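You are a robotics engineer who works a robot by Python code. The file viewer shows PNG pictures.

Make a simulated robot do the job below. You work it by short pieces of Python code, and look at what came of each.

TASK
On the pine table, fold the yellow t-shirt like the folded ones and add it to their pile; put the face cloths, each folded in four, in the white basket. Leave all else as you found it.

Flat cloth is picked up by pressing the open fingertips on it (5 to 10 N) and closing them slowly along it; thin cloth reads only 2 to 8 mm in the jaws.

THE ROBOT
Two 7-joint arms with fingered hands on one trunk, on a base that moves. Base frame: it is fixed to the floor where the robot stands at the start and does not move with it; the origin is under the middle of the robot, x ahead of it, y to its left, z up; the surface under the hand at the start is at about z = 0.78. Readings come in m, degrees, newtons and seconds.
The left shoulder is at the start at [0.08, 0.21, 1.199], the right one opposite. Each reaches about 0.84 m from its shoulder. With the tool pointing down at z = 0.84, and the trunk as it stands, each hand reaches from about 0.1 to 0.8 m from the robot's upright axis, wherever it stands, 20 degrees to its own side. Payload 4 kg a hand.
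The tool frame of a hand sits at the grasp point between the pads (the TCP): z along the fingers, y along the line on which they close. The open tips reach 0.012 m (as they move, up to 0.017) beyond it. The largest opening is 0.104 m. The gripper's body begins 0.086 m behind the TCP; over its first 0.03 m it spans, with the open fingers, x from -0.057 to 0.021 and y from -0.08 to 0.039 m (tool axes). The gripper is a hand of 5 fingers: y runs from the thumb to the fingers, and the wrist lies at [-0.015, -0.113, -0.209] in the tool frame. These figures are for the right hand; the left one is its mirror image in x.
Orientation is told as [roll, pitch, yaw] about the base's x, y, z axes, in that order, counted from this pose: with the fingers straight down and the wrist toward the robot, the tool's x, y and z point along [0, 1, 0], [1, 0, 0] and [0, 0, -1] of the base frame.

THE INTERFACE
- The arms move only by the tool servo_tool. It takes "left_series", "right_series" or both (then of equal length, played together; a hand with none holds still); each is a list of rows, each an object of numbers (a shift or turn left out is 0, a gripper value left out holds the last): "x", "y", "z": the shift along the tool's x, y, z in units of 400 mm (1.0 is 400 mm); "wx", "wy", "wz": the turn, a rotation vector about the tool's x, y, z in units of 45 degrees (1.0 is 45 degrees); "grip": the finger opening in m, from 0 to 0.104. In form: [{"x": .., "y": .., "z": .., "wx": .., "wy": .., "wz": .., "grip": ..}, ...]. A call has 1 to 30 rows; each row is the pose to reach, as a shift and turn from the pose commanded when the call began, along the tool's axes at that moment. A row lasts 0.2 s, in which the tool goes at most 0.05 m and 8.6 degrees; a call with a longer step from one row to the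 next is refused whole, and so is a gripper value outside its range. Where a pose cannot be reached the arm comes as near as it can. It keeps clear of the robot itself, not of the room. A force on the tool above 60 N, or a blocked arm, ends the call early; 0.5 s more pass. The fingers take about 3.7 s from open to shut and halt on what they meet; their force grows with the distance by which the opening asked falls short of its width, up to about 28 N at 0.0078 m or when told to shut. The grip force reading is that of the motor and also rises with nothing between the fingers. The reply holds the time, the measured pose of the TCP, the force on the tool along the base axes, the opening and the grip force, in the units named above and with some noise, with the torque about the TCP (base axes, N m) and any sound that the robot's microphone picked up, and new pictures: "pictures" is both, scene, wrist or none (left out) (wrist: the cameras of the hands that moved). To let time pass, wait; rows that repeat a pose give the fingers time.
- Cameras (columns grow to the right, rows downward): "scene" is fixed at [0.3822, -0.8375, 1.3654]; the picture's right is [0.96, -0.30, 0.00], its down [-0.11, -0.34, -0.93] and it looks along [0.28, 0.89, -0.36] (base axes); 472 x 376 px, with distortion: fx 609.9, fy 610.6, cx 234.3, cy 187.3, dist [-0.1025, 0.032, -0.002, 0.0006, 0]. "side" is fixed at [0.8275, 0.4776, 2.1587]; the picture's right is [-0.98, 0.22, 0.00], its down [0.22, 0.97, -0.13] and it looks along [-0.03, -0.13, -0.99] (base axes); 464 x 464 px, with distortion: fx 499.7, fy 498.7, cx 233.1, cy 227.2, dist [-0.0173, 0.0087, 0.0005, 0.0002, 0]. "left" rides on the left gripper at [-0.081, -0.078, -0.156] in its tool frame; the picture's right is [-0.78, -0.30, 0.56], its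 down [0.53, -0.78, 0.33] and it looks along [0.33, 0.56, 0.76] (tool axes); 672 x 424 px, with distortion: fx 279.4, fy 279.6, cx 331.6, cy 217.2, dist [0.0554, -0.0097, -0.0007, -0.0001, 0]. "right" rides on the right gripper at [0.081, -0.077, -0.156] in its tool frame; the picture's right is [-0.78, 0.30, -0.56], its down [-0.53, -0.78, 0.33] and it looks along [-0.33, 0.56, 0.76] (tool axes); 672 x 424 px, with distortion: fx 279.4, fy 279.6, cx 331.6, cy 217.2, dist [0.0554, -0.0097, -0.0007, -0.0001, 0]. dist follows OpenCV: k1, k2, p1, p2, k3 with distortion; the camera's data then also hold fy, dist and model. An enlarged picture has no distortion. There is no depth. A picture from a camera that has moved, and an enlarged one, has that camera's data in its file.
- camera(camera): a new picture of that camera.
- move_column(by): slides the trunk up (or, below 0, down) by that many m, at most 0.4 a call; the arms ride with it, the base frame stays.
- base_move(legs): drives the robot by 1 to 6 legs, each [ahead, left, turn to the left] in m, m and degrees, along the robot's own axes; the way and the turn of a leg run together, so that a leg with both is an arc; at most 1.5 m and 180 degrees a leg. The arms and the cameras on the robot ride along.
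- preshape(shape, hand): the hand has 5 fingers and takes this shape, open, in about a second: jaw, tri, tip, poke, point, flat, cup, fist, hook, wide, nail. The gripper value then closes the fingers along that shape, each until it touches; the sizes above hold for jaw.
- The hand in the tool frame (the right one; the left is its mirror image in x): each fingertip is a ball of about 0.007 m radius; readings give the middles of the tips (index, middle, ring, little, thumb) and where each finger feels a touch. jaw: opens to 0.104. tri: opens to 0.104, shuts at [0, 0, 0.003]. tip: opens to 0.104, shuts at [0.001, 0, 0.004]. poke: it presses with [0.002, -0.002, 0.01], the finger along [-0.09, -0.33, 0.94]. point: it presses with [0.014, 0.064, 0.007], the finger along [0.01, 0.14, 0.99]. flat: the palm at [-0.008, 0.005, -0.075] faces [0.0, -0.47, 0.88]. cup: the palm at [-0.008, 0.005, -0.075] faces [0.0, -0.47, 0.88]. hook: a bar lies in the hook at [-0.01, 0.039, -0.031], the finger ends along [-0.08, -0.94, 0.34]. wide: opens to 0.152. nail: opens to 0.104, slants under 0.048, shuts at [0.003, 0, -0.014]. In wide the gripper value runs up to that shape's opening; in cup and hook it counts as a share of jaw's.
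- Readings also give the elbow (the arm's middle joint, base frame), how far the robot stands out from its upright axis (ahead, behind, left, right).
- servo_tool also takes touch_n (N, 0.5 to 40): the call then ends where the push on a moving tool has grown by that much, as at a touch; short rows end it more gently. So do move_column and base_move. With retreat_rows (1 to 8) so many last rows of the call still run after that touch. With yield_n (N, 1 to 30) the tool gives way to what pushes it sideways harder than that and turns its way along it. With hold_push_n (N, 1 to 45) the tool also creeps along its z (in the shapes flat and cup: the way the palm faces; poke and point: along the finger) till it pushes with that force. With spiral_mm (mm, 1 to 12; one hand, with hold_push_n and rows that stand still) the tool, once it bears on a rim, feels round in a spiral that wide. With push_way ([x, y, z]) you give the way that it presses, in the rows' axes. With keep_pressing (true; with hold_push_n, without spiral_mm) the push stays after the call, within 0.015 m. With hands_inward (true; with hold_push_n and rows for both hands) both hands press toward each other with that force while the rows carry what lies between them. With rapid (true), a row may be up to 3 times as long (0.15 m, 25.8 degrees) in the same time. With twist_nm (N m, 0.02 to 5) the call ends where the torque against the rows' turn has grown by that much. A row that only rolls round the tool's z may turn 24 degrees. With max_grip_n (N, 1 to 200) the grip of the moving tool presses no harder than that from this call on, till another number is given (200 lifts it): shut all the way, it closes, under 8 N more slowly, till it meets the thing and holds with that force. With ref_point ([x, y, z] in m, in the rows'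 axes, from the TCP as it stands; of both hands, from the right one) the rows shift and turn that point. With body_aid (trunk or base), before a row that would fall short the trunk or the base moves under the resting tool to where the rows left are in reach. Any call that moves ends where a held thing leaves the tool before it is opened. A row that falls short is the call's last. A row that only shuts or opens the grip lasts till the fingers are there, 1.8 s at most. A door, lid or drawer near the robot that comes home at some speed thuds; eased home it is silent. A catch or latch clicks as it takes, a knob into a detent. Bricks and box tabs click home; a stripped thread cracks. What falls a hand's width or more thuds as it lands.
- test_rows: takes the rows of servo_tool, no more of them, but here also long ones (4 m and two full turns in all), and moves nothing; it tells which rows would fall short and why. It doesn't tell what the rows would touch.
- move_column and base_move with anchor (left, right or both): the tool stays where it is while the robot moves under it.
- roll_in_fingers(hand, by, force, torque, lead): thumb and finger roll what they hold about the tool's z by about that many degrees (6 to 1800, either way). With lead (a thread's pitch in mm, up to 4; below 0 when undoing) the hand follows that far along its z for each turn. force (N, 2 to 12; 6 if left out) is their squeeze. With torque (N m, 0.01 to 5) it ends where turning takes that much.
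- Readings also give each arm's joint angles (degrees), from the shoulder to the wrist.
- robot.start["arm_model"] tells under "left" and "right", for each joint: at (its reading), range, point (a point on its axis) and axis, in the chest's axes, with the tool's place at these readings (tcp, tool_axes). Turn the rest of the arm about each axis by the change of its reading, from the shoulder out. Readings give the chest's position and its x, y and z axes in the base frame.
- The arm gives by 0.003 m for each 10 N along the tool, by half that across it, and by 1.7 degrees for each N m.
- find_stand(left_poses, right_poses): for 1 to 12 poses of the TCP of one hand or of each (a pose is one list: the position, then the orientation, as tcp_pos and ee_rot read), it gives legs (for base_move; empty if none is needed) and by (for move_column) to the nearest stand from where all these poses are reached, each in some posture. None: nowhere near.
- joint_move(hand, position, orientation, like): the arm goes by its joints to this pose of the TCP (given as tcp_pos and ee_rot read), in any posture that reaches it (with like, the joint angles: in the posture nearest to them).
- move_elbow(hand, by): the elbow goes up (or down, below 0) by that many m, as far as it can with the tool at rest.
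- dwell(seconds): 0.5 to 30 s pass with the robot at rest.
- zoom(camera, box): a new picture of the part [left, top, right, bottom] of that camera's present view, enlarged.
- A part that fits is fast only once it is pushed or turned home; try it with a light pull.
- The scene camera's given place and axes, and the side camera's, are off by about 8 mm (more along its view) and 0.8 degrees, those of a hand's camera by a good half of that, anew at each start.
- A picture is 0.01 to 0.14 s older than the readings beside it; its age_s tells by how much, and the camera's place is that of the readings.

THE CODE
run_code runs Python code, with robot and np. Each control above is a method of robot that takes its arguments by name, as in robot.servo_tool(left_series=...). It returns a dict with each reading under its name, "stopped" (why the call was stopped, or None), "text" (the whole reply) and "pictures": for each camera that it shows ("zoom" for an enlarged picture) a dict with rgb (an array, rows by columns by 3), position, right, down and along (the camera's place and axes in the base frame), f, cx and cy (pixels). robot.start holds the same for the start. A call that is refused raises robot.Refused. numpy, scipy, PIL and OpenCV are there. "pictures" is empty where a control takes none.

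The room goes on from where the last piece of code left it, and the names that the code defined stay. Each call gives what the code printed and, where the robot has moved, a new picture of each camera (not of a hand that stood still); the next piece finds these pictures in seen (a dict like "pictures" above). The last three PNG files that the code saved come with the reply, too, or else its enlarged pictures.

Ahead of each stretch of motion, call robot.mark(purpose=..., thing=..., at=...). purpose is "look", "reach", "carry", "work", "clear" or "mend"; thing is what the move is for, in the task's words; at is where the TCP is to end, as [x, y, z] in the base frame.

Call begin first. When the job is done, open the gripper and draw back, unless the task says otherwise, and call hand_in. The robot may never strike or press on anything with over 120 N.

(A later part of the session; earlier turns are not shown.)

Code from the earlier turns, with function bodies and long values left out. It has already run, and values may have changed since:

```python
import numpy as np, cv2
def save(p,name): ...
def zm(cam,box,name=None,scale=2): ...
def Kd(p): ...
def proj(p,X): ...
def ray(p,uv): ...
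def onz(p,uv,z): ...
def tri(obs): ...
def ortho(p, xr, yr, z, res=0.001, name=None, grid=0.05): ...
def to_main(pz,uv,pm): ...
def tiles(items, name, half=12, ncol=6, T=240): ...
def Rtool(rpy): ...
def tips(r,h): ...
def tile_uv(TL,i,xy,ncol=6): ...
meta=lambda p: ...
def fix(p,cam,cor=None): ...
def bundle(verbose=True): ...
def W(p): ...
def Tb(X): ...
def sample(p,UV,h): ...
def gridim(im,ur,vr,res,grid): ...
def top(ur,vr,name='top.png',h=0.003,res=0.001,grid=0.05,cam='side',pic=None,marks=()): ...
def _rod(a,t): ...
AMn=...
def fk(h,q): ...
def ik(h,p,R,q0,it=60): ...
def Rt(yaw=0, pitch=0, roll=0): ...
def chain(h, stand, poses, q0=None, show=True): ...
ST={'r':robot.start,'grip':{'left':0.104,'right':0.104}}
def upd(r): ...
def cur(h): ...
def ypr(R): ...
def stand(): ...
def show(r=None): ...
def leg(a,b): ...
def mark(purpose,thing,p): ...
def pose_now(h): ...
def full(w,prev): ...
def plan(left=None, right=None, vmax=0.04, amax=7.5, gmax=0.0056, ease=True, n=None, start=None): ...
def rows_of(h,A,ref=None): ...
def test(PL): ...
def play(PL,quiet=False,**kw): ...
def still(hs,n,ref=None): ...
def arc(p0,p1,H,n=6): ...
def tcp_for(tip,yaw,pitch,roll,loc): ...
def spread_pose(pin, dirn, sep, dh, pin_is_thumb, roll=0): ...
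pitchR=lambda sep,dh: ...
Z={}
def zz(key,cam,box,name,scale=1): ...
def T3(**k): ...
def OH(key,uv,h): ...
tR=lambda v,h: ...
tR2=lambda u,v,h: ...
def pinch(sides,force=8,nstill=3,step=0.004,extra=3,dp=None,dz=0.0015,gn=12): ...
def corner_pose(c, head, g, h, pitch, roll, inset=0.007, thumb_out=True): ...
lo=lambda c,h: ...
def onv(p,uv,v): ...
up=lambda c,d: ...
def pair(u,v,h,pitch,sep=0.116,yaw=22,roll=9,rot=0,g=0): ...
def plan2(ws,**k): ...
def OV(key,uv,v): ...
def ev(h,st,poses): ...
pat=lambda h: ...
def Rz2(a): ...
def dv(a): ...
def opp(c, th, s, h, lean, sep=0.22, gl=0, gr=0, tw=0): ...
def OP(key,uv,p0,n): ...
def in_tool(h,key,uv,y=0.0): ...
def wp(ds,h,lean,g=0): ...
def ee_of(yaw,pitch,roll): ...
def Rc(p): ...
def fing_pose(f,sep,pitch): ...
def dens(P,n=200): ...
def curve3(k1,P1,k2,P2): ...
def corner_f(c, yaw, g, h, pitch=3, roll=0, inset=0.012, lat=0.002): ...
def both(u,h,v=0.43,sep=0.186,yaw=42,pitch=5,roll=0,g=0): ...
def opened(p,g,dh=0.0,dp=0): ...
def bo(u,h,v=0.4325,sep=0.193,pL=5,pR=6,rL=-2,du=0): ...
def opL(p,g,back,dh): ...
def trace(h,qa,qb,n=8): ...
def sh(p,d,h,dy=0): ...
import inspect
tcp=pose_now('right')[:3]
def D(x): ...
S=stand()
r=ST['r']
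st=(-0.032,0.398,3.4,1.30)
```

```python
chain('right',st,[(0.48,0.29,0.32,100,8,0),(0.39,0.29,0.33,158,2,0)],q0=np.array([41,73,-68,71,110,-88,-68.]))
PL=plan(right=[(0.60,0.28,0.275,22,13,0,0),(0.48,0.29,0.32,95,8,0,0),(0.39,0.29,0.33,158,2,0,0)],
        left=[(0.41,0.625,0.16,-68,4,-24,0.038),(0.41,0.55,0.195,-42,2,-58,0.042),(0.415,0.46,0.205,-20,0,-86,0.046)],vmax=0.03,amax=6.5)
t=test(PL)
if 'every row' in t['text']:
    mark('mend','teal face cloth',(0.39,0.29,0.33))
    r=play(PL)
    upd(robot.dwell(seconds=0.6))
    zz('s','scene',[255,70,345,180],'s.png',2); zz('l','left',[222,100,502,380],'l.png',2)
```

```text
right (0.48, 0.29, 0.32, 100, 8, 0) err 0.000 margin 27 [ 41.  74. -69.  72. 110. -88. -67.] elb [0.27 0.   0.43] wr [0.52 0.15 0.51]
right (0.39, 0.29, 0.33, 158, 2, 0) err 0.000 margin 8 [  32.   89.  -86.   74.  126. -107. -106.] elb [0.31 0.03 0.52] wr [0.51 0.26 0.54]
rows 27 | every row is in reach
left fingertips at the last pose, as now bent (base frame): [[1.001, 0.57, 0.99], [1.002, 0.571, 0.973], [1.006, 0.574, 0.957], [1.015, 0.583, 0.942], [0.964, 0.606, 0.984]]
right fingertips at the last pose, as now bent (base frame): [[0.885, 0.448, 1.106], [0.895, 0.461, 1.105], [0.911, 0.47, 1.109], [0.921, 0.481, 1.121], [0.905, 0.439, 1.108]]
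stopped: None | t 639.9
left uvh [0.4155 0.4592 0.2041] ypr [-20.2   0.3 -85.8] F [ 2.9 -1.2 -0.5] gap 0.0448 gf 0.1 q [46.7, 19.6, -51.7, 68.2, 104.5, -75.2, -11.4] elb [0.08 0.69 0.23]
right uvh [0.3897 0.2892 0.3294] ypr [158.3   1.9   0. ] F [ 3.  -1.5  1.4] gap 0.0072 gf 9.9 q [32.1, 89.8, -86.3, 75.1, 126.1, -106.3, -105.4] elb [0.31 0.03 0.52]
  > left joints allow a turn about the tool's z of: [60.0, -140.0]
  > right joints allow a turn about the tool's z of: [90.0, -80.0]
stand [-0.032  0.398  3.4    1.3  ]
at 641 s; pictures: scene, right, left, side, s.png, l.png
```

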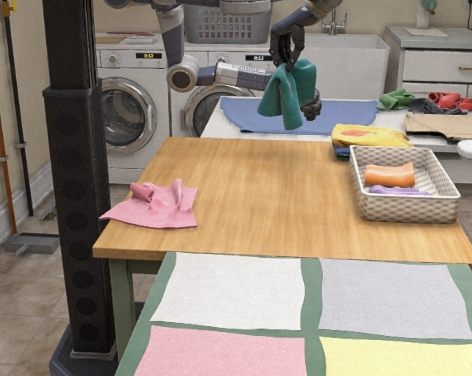

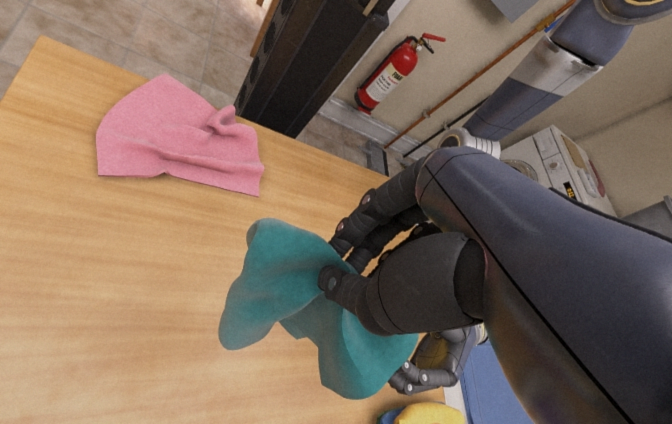

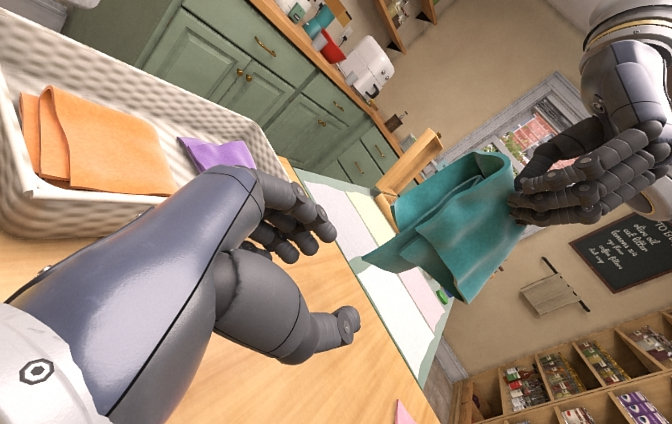

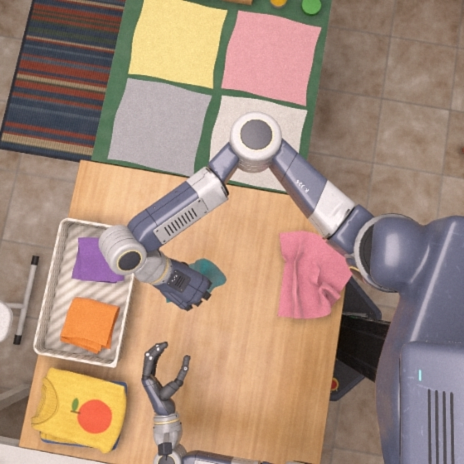

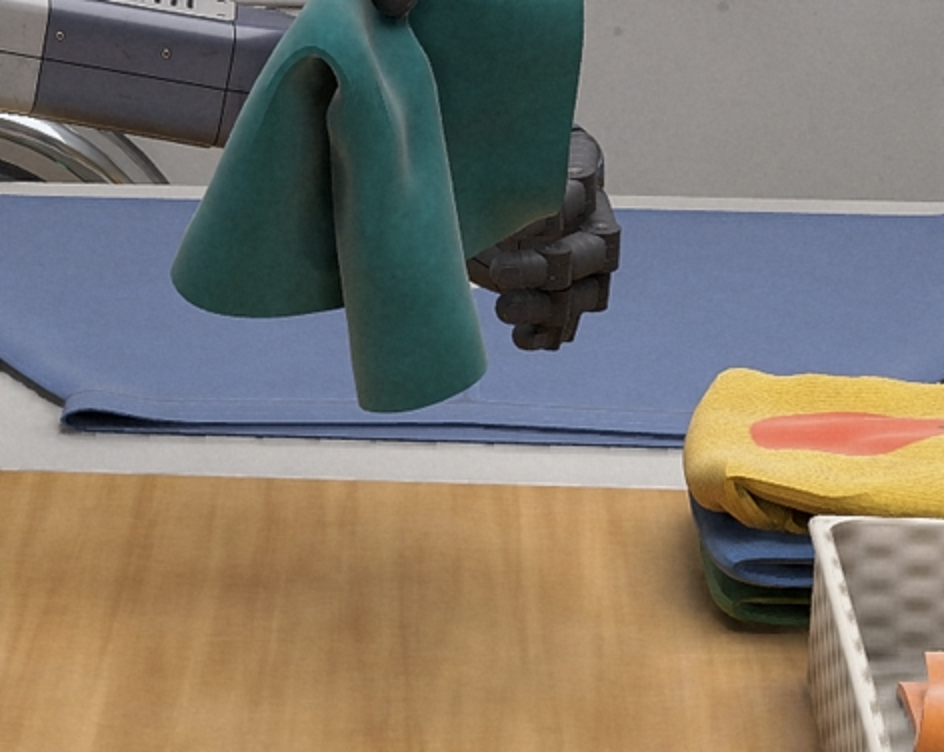

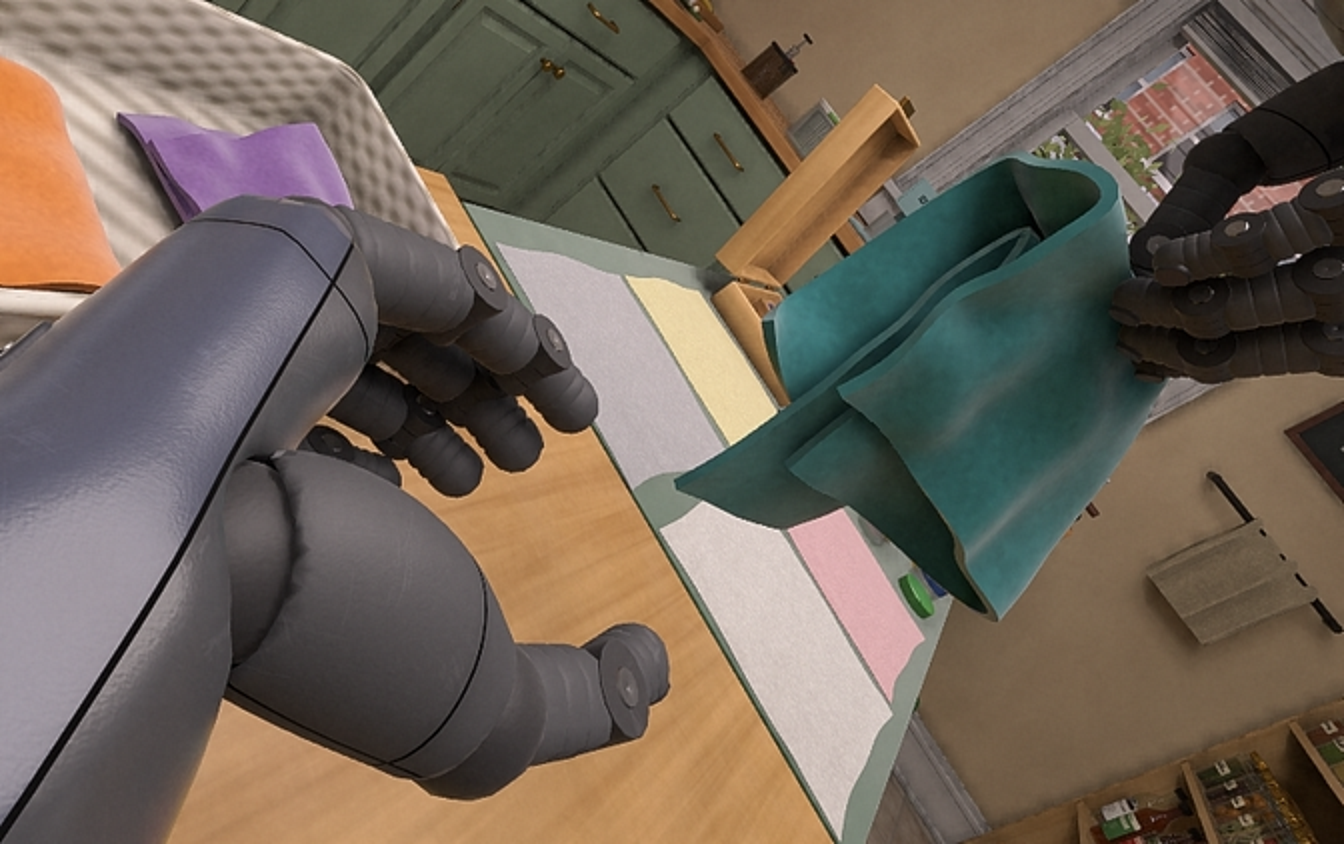

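```python
zz('r','right',[235,270,395,400],'r.png',1)
print(proj(Z['r'][0],W(np.array([[0.405,0.357,0.186]]))), proj(Z['l'][0],W(np.array([[0.405,0.357,0.186]])))*2)
for h in (0.17,0.18,0.19,0.2): print(OH('l',(678,485),h).round(4), proj(Z['r'][0],W(OH('l',(678,485),h)[None])))
```

```text
[[329.87939749 161.56665965]] [[702.60536719 526.17831985]]
[0.4243 0.3182 0.17  ] [[197.97028705 227.73564483]]
[0.4221 0.3424 0.18  ] [[281.20418532 218.16375326]]
[0.4198 0.3666 0.19  ] [[361.12666755 208.97267426]]
[0.4175 0.3907 0.2   ] [[437.93149379 200.14012546]]
at 642 s; pictures: r.png
```

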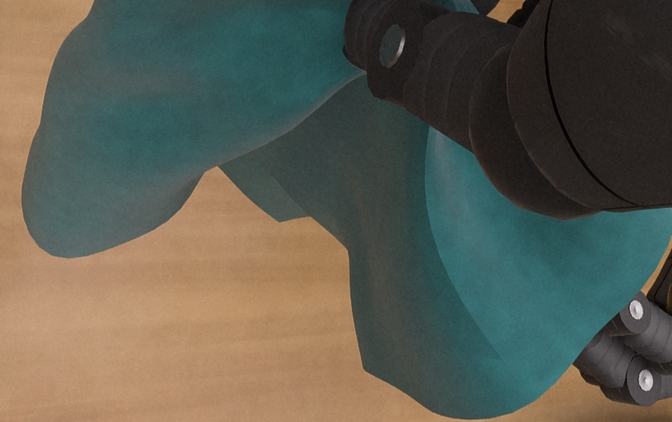

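```python
c2=T3(l=(678,485),r=(280,221)); T3(l=(765,322),r=(365,370))
def epi(k1,p1,k2,hs):
    for h in hs:
        X=OH(k1,p1,h); print(X.round(3),(proj(Z[k2][0],W(X[None]))[0]*Z[k2][1]).round(0))
epi('r',(218,168),'l',(0.175,0.185,0.195,0.205))
epi('r',(312,218),'l',(0.185,0.195,0.205,0.215))
print('ply3'); 
for v in (0.33,0.34,0.35,0.36): print(OV('l',(788,463),v).round(3),OV('l',(840,390),v).round(3),OV('l',(790,405),v).round(3))
```

```text
[0.4225 0.3421 0.1798] [np.float64(0.0004), np.float64(0.0004)]
[0.4563 0.3362 0.2367] [np.float64(0.0037), np.float64(0.0037)]
[0.407 0.322 0.175] [709. 520.]
[0.408 0.317 0.185] [734. 503.]
[0.409 0.313 0.195] [758. 485.]
[0.409 0.308 0.205] [782. 468.]
[0.422 0.351 0.185] [679. 480.]
[0.423 0.345 0.195] [708. 462.]
[0.423 0.339 0.205] [736. 444.]
[0.423 0.334 0.215] [764. 427.]
ply3
[0.409 0.33  0.214] [0.42  0.33  0.243] [0.425 0.33  0.226]
[0.409 0.34  0.217] [0.419 0.34  0.245] [0.424 0.34  0.228]
[0.408 0.35  0.22 ] [0.419 0.35  0.246] [0.423 0.35  0.231]
[0.408 0.36  0.222] [0.418 0.36  0.248] [0.422 0.36  0.233]
at 642 s; pictures: none, as the robot has not moved
```

```python
PL=plan(left=[(0.434,0.385,0.196,-25,0,-89,0.038),(0.4145,0.328,0.193,-27,0,-90,0.032)],vmax=0.03)
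t=test(PL)
if 'every row' in t['text']:
    mark('mend','teal face cloth',(0.4145,0.328,0.193))
    r=play(PL)
    zz('l','left',[262,140,462,330],'l.png',1); zz('r','right',[235,270,395,400],'r.png',1)
```

```text
rows 7 | every row is in reach
left fingertips at the last pose, as now bent (base frame): [[0.951, 0.444, 0.979], [0.95, 0.445, 0.961], [0.954, 0.446, 0.945], [0.964, 0.453, 0.931], [0.913, 0.49, 0.973]]
stopped: None | t 644.2
left uvh [0.4151 0.3278 0.1931] ypr [-26.8  -0.2 -90.1] F [ 2.5 -1.4  0.4] gap 0.0326 gf 0.0 q [20.6, 24.3, -51.1, 57.9, 117.9, -61.7, -17.6] elb [0.13 0.67 0.24]
right uvh [0.3898 0.2889 0.3293] ypr [ 1.582e+02  1.900e+00 -1.000e-01] F [ 2.2 -1.9  1.7] gap 0.0059 gf 10.1 q [32.1, 89.8, -86.3, 75.2, 126.1, -106.3, -105.3] elb [0.31 0.03 0.52]
  > left joints allow a turn about the tool's z of: [50.0, -130.0]
stand [-0.032  0.398  3.4    1.3  ]
at 644 s; pictures: scene, left, side, l.png, r.png
```

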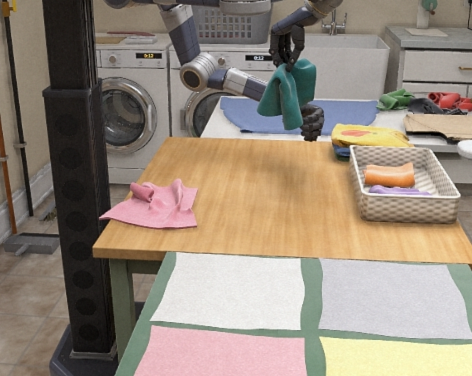

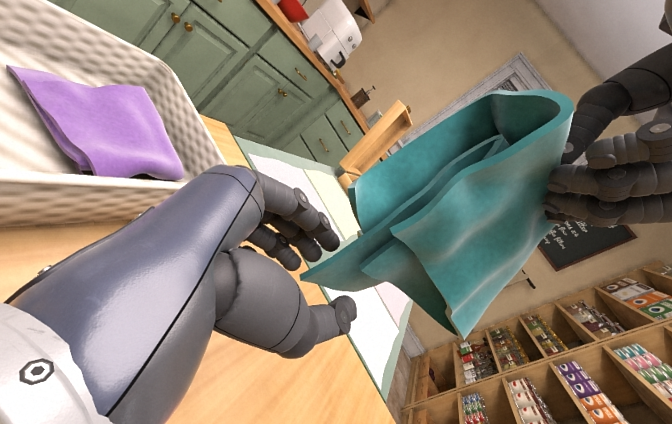

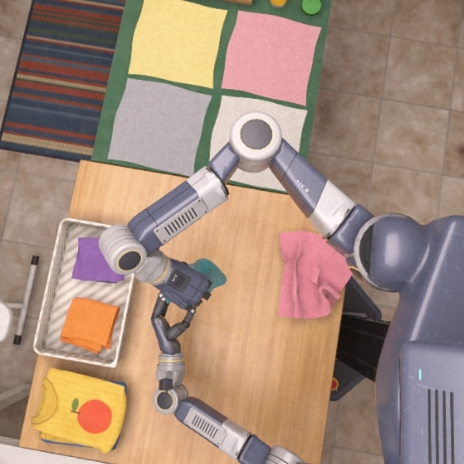

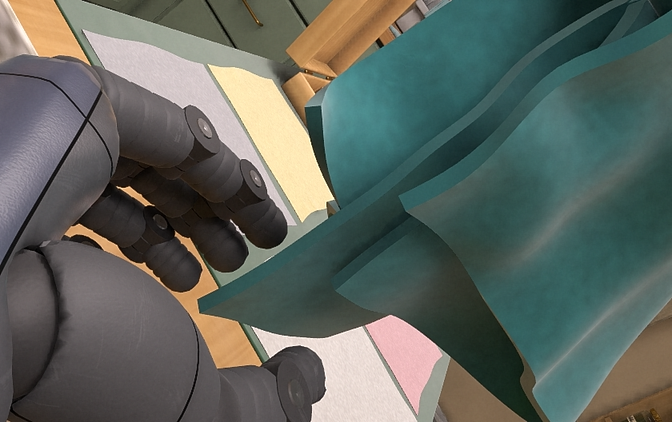

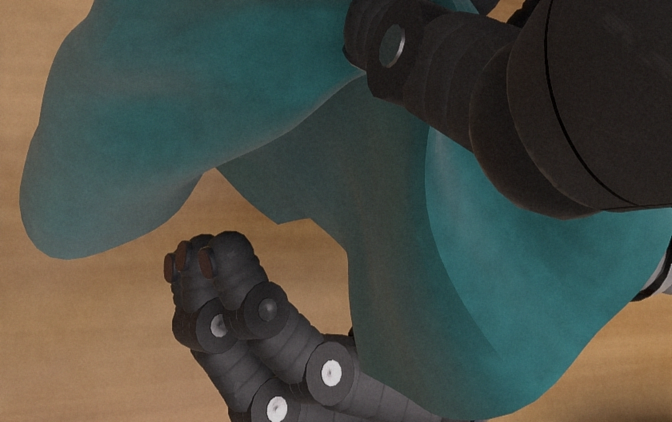

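```python
PL=plan(left=[(None,None,None,None,None,None,0.0)],ease=False); PL['left']=np.vstack([PL['left'],PL['left'][-1:],PL['left'][-1:]])
r=play(PL,max_grip_n=12)
if 0.0008<r['left_finger_gap']<0.009:
    PL=plan(left=[(0.425,0.375,0.235,-24,0,-82,0),(0.425,0.405,0.31,-18,0,-66,0),(0.42,0.405,0.375,-12,0,-52,0)],
            right=[(0.39,0.287,0.32,155,2,0,0),(0.395,0.285,0.305,148,2,0,0),(0.40,0.29,0.29,138,2,0,0)],vmax=0.03,amax=6)
    t=test(PL)
    if 'every row' in t['text']:
        mark('mend','teal face cloth',(0.42,0.405,0.375)); r=play(PL)
zz('l','left',[222,140,462,360],'l.png',1)
```

```text
stopped: None | t 647.3
left uvh [0.4151 0.328  0.1933] ypr [-26.8  -0.2 -90.1] F [ 2.4 -1.5  0.4] gap 0.0101 gf 12.3 q [20.7, 24.2, -51.1, 58.0, 117.8, -61.7, -17.5] elb [0.13 0.67 0.24]
right uvh [0.3899 0.289  0.3293] ypr [ 1.582e+02  1.900e+00 -1.000e-01] F [ 2.2 -1.8  1.6] gap 0.0059 gf 10.1 q [32.1, 89.8, -86.3, 75.2, 126.1, -106.3, -105.3] elb [0.31 0.03 0.52]
  > left_mean force: [1.77, -2.34, 0.37]
  > right_mean force: [1.28, -2.56, 1.7]
  > left joints allow a turn about the tool's z of: [50.0, -130.0]
stand [-0.032  0.398  3.4    1.3  ]
at 647 s; pictures: scene, left, side, l.png
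```

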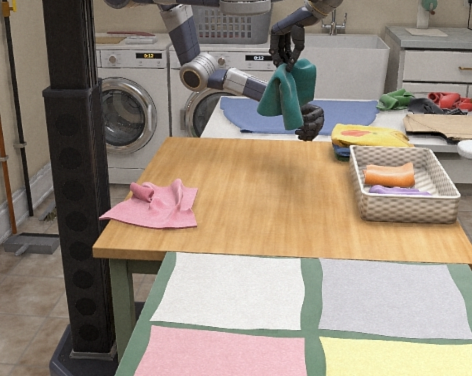

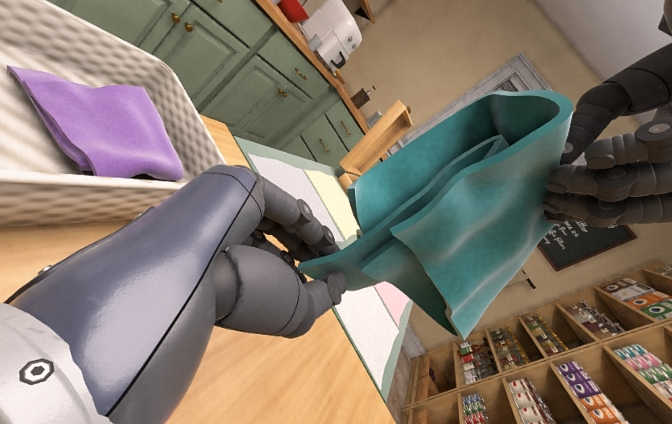

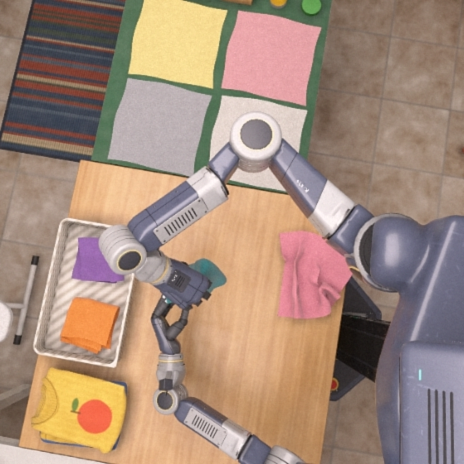

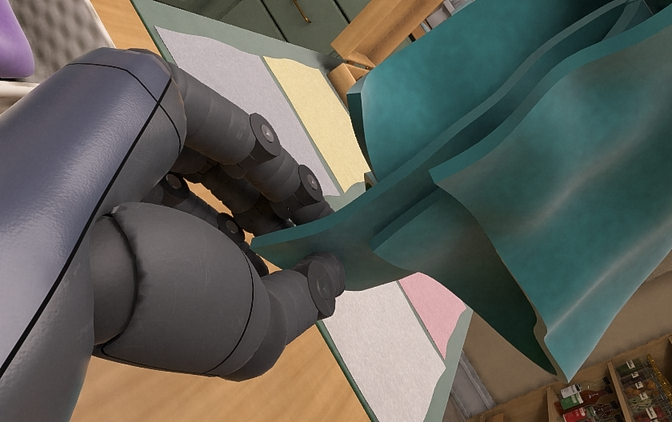

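```python
PL=plan(left=[(0.425,0.375,0.235,-24,0,-82,0),(0.425,0.405,0.31,-18,0,-66,0),(0.42,0.405,0.375,-12,0,-52,0)],
        right=[(0.39,0.287,0.32,155,2,0,0),(0.395,0.285,0.305,148,2,0,0),(0.40,0.29,0.29,138,2,0,0)],vmax=0.03,amax=6)
t=test(PL)
if 'every row' in t['text']:
    mark('mend','teal face cloth',(0.42,0.405,0.375)); r=play(PL)
zz('l','left',[222,140,462,360],'l.png',1)
```

```text
rows 10 | every row is in reach
left fingertips at the last pose, as now bent (base frame): [[0.973, 0.528, 1.157], [0.98, 0.537, 1.145], [0.984, 0.548, 1.134], [0.996, 0.562, 1.129], [0.962, 0.542, 1.154]]
right fingertips at the last pose, as now bent (base frame): [[0.896, 0.449, 1.066], [0.913, 0.454, 1.066], [0.93, 0.457, 1.07], [0.942, 0.465, 1.082], [0.907, 0.433, 1.067]]
stopped: None | t 649.8
left uvh [0.4194 0.4044 0.3752] ypr [-12.    0.1 -52.3] F [ 0.6 -0.8 -0.4] gap 0.0083 gf 12.4 q [39.5, 46.0, -58.5, 110.7, 66.0, -67.7, 50.0] elb [0.18 0.76 0.3 ]
right uvh [0.4    0.2907 0.29  ] ypr [ 1.377e+02  2.000e+00 -1.000e-01] F [2.4 0.1 3.1] gap 0.0058 gf 9.9 q [38.6, 85.4, -88.8, 78.5, 124.0, -93.0, -93.6] elb [0.29 0.   0.49]
  > left joints allow a turn about the tool's z of: [190.0, -160.0]
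  > right joints allow a turn about the tool's z of: [80.0, -100.0]
stand [-0.032  0.398  3.4    1.298]
at 650 s; pictures: scene, right, left, side, l.png
```

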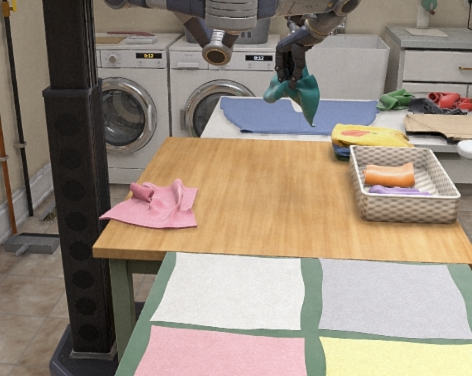

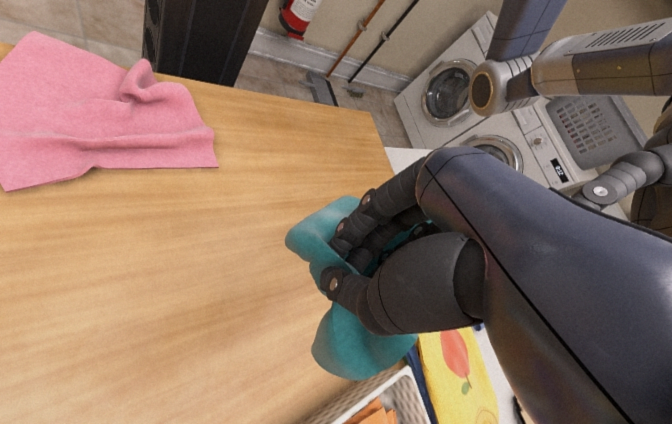

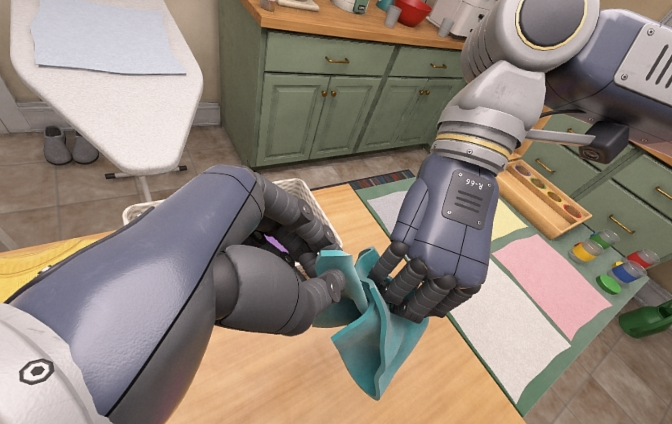

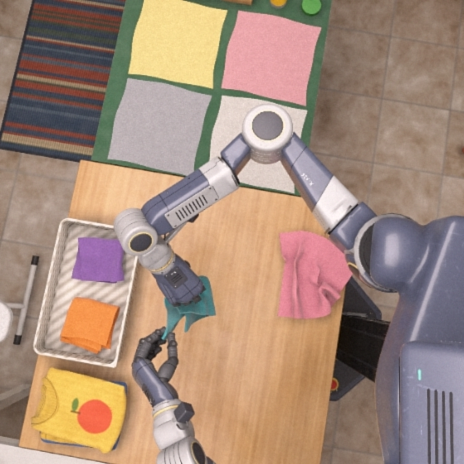

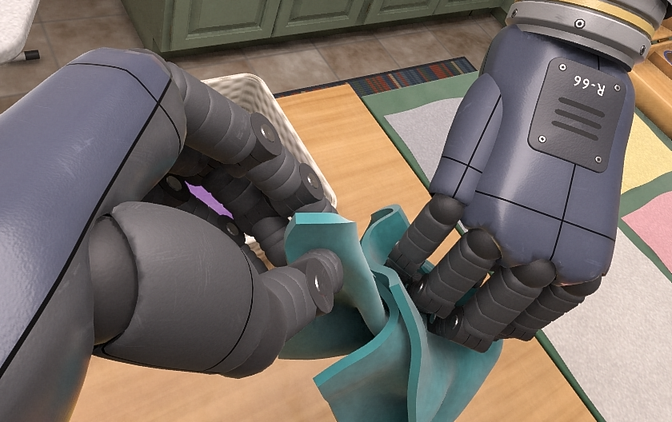

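```python
PL=plan(right=[(0.40,0.293,0.288,137,2,0,0.02),(0.40,0.28,0.295,132,2,3,0.038),(0.40,0.225,0.28,90,0,26,0.044),(0.41,0.22,0.22,45,0,58,0.046),(0.42,0.245,0.185,12,0,80,0.046)],
        left=[(0.42,0.405,0.376,-12,0,-52,0),(0.42,0.405,0.378,-12,0,-51,0),(0.42,0.41,0.385,-9,0,-42,0),(0.42,0.415,0.39,-6,0,-34,0),(0.42,0.42,0.39,-5,0,-30,0)],vmax=0.035,amax=7)
t=test(PL)
if 'every row' in t['text']:
    mark('mend','teal face cloth',(0.42,0.245,0.185)); r=play(PL)
    zz('s','scene',[245,35,365,175],'s.png',2); zz('r','right',[130,100,500,424],'r.png',2)
```

```text
rows 30 | every row is in reach
left fingertips at the last pose, as now bent (base frame): [[0.981, 0.541, 1.169], [0.987, 0.556, 1.163], [0.991, 0.571, 1.156], [1.002, 0.587, 1.159], [0.97, 0.555, 1.169]]
right fingertips at the last pose, as now bent (base frame): [[0.919, 0.394, 0.97], [0.917, 0.391, 0.953], [0.911, 0.385, 0.937], [0.911, 0.371, 0.926], [0.9, 0.395, 0.966]]
stopped: None | t 657.5
left uvh [0.4204 0.4197 0.3903] ypr [ -4.9  -0.1 -29.8] F [-0.3 -0.1 -0.3] gap 0.0051 gf 11.5 q [30.9, 64.4, -59.1, 114.4, 54.3, -85.2, 67.1] elb [0.24 0.77 0.38]
right uvh [0.4193 0.2434 0.1852] ypr [12.3 -0.3 79.7] F [ 2.5 -0.   4.3] gap 0.0453 gf 0.1 q [85.2, 43.1, -101.9, 72.2, 138.1, -59.9, -25.5] elb [ 0.07 -0.02  0.3 ]
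  > left joints allow a turn about the tool's z of: [210.0, -120.0]
  > right joints allow a turn about the tool's z of: [160.0, -70.0]
stand [-0.032  0.398  3.4    1.3  ]
at 658 s; pictures: scene, right, left, side, s.png, r.png
```

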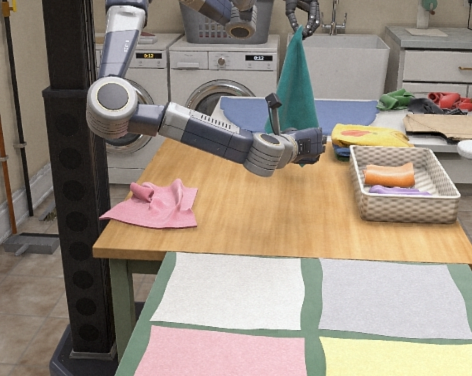

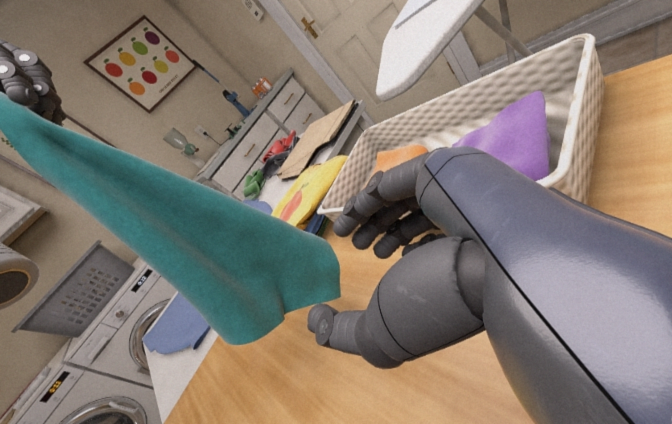

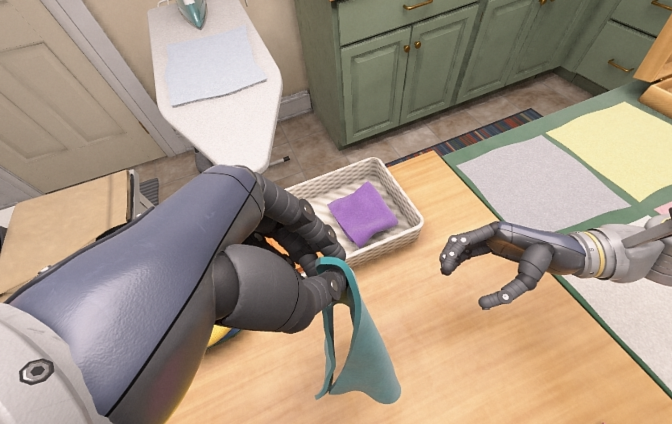

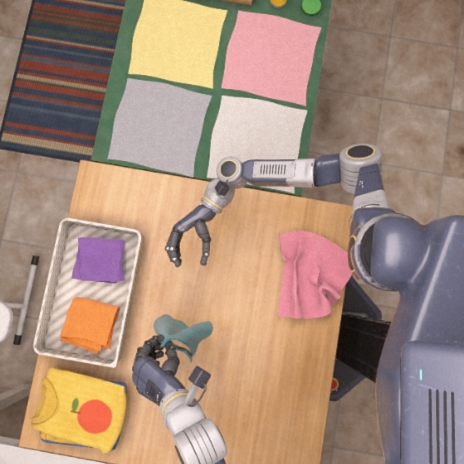

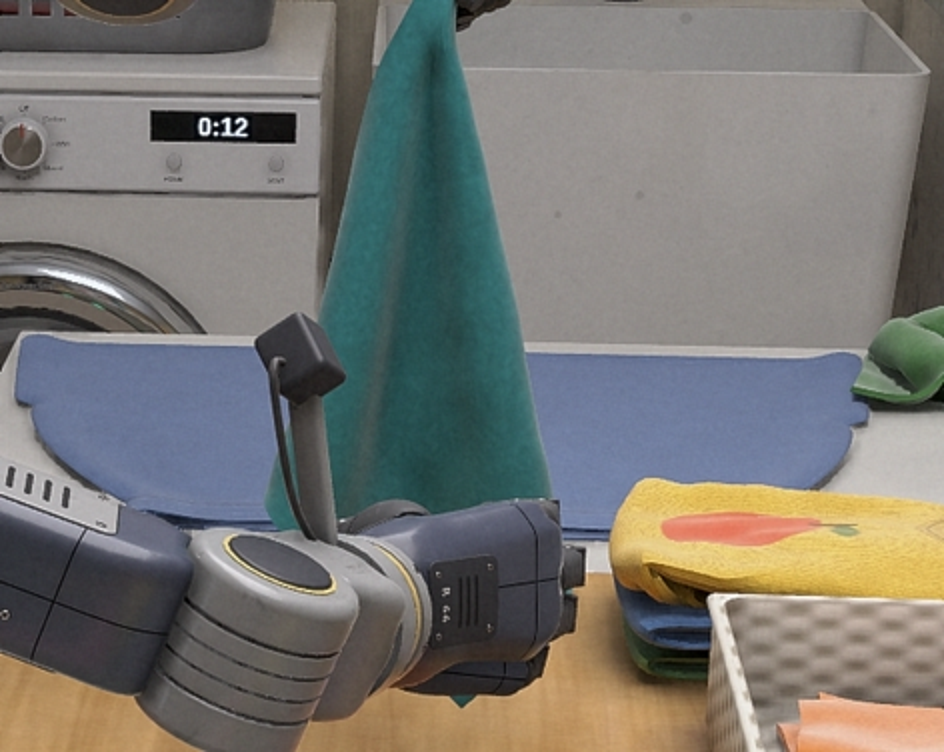

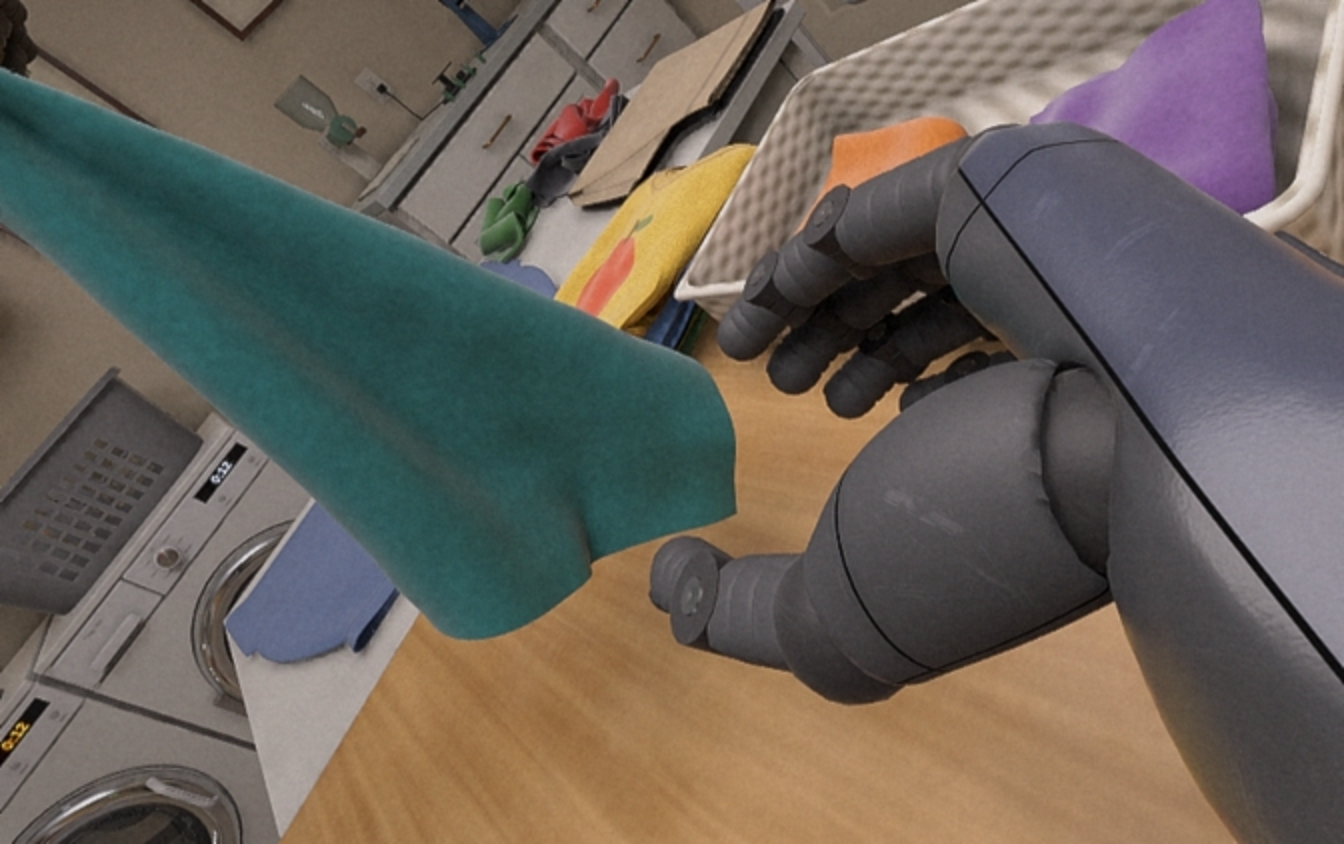

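```python
zz('l','left',[290,240,430,420],'l.png',2); zz('t','side',[140,300,225,375],'t.png',2)
```

```text
at 660 s; pictures: l.png, t.png
```

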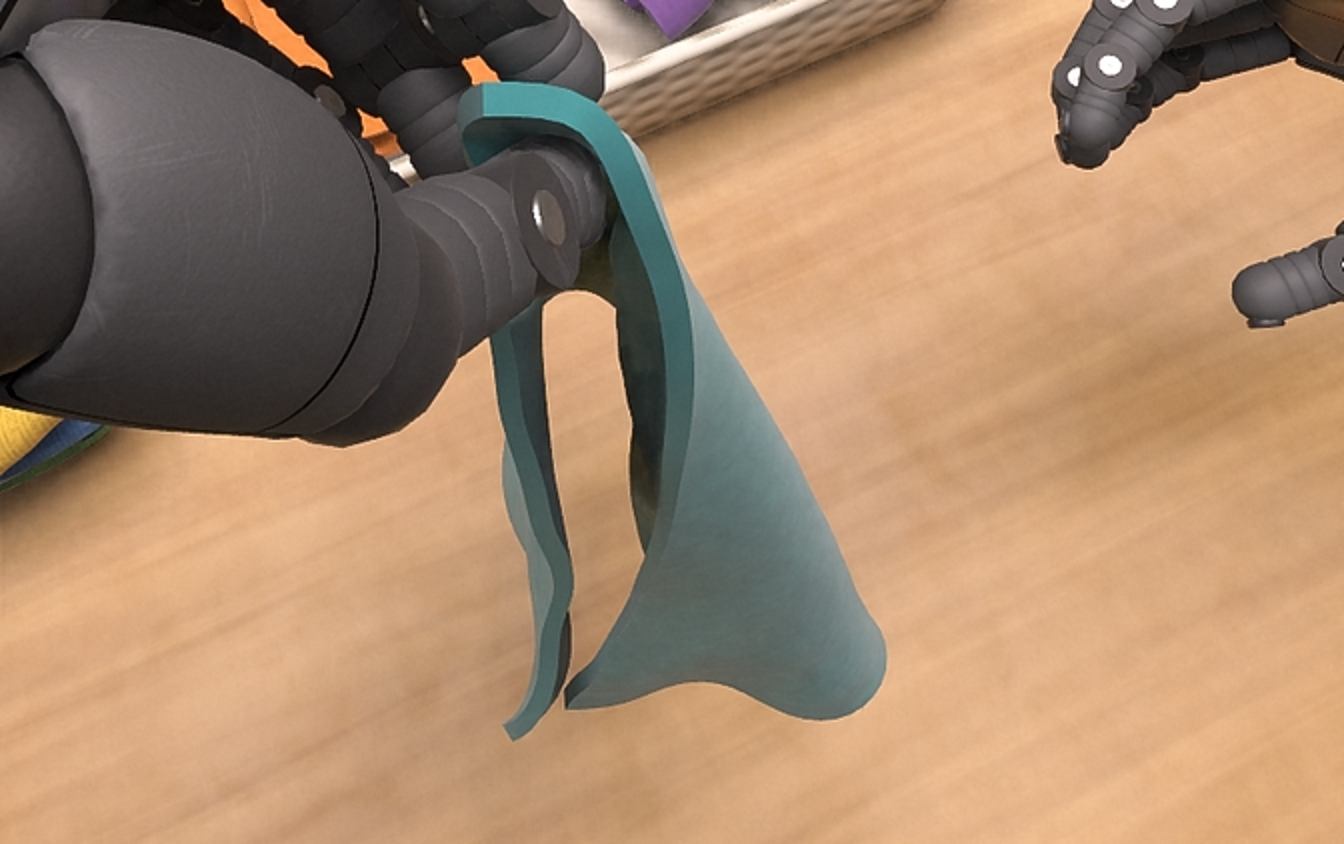

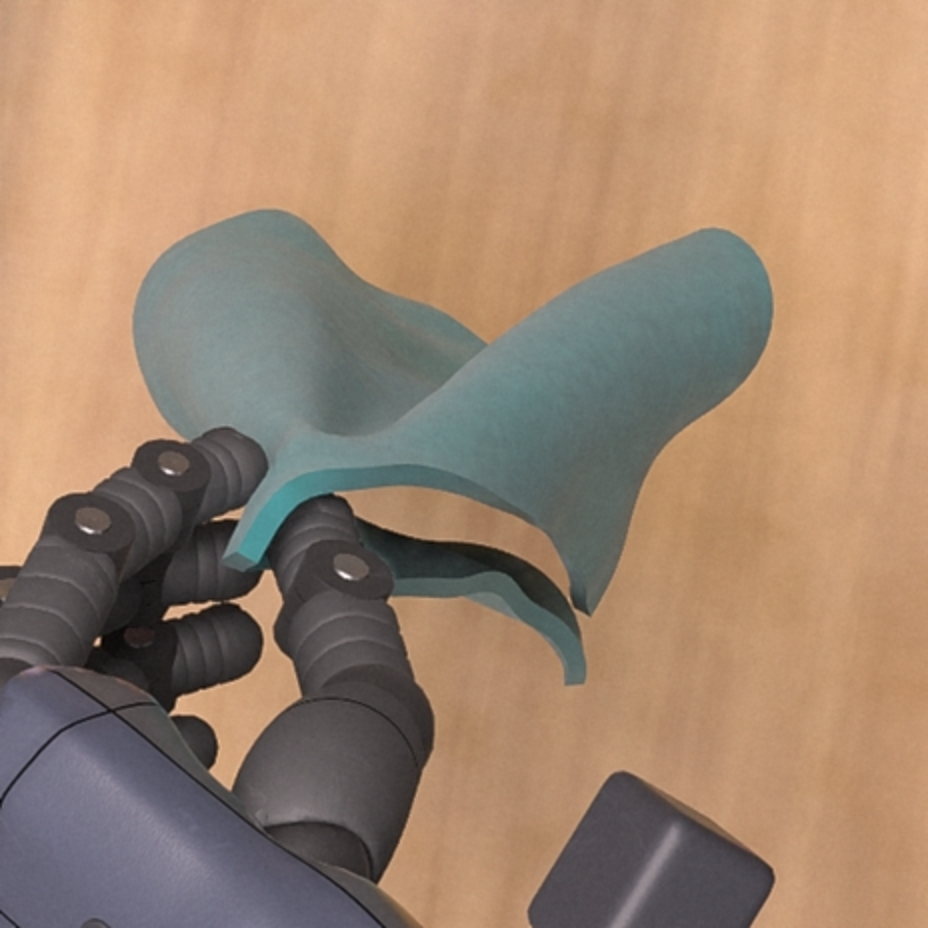

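```python
a=T3(l=(568,700),t=(584,610)); b=T3(l=(510,735),t=(574,684)); print(a-pose_now('left')[:3],b-pose_now('left')[:3])
r=ST['r']
chain('left',st,[(0.42,0.42,0.39,-5,0,-30),(0.39,0.46,0.385,-70,0,-15),(0.36,0.47,0.38,-120,0,-5),(0.34,0.47,0.375,-150,0,0),(0.34,0.47,0.375,-150,-10,0),(0.34,0.47,0.375,-150,0,10),(0.34,0.47,0.375,-150,0,-15)],q0=np.array(r['left_joint angles']))
chain('right',st,[(0.42,0.245,0.185,12,0,80),(0.44,0.39,0.16,30,0,85),(0.385,0.455,0.155,35,0,85)],q0=np.array(r['right_joint angles']));
```

```text
[0.3755 0.4504 0.1721] [np.float64(0.0), np.float64(0.0)]
[0.3752 0.4677 0.1614] [np.float64(0.0002), np.float64(0.0002)]
[-0.04489894  0.0307013  -0.21823235] [-0.04522947  0.04800124 -0.22887185]
left (0.42, 0.42, 0.39, -5, 0, -30) err 0.000 margin 33 [ 37.  78. -72. 114.  62. -71.  75.] elb [0.24 0.82 0.45] wr [0.32 0.55 0.56]
left (0.39, 0.46, 0.385, -70, 0, -15) err 0.000 margin 34 [ 36.  80. -67.  92. 105. -81. -13.] elb [0.25 0.81 0.46] wr [0.42 0.59 0.58]
left (0.36, 0.47, 0.38, -120, 0, -5) err 0.000 margin 19 [ 28.  86. -72.  83. 121. -96. -61.] elb [0.28 0.78 0.5 ] wr [0.45 0.55 0.59]
left (0.34, 0.47, 0.375, -150, 0, 0) err 0.000 margin 12 [  23.   91.  -78.   81.  127. -103.  -87.] elb [0.29 0.76 0.52] wr [0.45 0.51 0.58]
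left (0.34, 0.47, 0.375, -150, -10, 0) err 0.000 margin 15 [  23.   94.  -78.   88.  121. -100.  -83.] elb [0.29 0.76 0.54] wr [0.41 0.49 0.6 ]
left (0.34, 0.47, 0.375, -150, 0, 10) err 0.000 margin 17 [ 29.  87. -74.  88. 125. -98. -91.] elb [0.27 0.79 0.5 ] wr [0.43 0.55 0.58]
left (0.34, 0.47, 0.375, -150, 0, -15) err 0.000 margin 4 [  14.   94.  -85.   71.  130. -111.  -82.] elb [0.31 0.72 0.54] wr [0.47 0.47 0.57]
right (0.42, 0.245, 0.185, 12, 0, 80) err 0.000 margin 30 [ 71.  16. -49.  71.  95. -85. -13.] elb [0.07 0.12 0.23] wr [0.35 0.02 0.21]
right (0.44, 0.39, 0.16, 30, 0, 85) err 0.000 margin 35 [ 28.  25. -34.  49. 104. -80. -21.] elb [0.16 0.14 0.24] wr [0.45 0.15 0.16]
right (0.385, 0.455, 0.155, 35, 0, 85) err 0.000 margin 39 [ 21.  18. -33.  57. 100. -76. -20.] elb [0.13 0.16 0.23] wr [0.41 0.22 0.16]
at 660 s; pictures: none, as the robot has not moved
```

```python
PL=plan(left=[(0.385,0.46,0.385,-70,0,-17,0),(0.345,0.47,0.38,-148,-3,0,0)],
        right=[(0.445,0.29,0.178,20,0,83,0.04),(0.47,0.375,0.168,33,0,86,0.034)],vmax=0.03,amax=7)
t=test(PL)
if 'every row' in t['text']:
    mark('mend','teal face cloth',(0.345,0.47,0.38)); r=play(PL)
    upd(robot.dwell(seconds=0.8))
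    zz('l','left',[270,240,450,424],'l.png',2); zz('r','right',[150,140,450,400],'r.png',2)
```

```text
rows 23 | every row is in reach
left fingertips at the last pose, as now bent (base frame): [[0.912, 0.633, 1.155], [0.918, 0.616, 1.157], [0.924, 0.601, 1.159], [0.924, 0.584, 1.171], [0.929, 0.629, 1.158]]
right fingertips at the last pose, as now bent (base frame): [[1.034, 0.503, 0.954], [1.034, 0.501, 0.937], [1.035, 0.496, 0.92], [1.039, 0.484, 0.906], [0.974, 0.49, 0.948]]
stopped: None | t 665.8
left uvh [0.3446 0.4704 0.3795] ypr [-148.   -3.    0.] F [ 1.6 -0.4 -0.5] gap 0.0048 gf 12.1 q [24.1, 90.9, -75.3, 83.8, 124.1, -103.0, -83.0] elb [0.29 0.76 0.52]
right uvh [0.4715 0.3754 0.1675] ypr [32.5  0.3 86.1] F [2.6 0.1 2. ] gap 0.0344 gf 0.0 q [33.3, 43.1, -73.7, 36.9, 142.5, -75.2, -30.9] elb [0.22 0.07 0.3 ]
  > left joints allow a turn about the tool's z of: [60.0, -80.0]
  > right joints allow a turn about the tool's z of: [110.0, -20.0]
stand [-0.032  0.398  3.4    1.3  ]
at 668 s; pictures: scene, right, left, side, l.png, r.png
```

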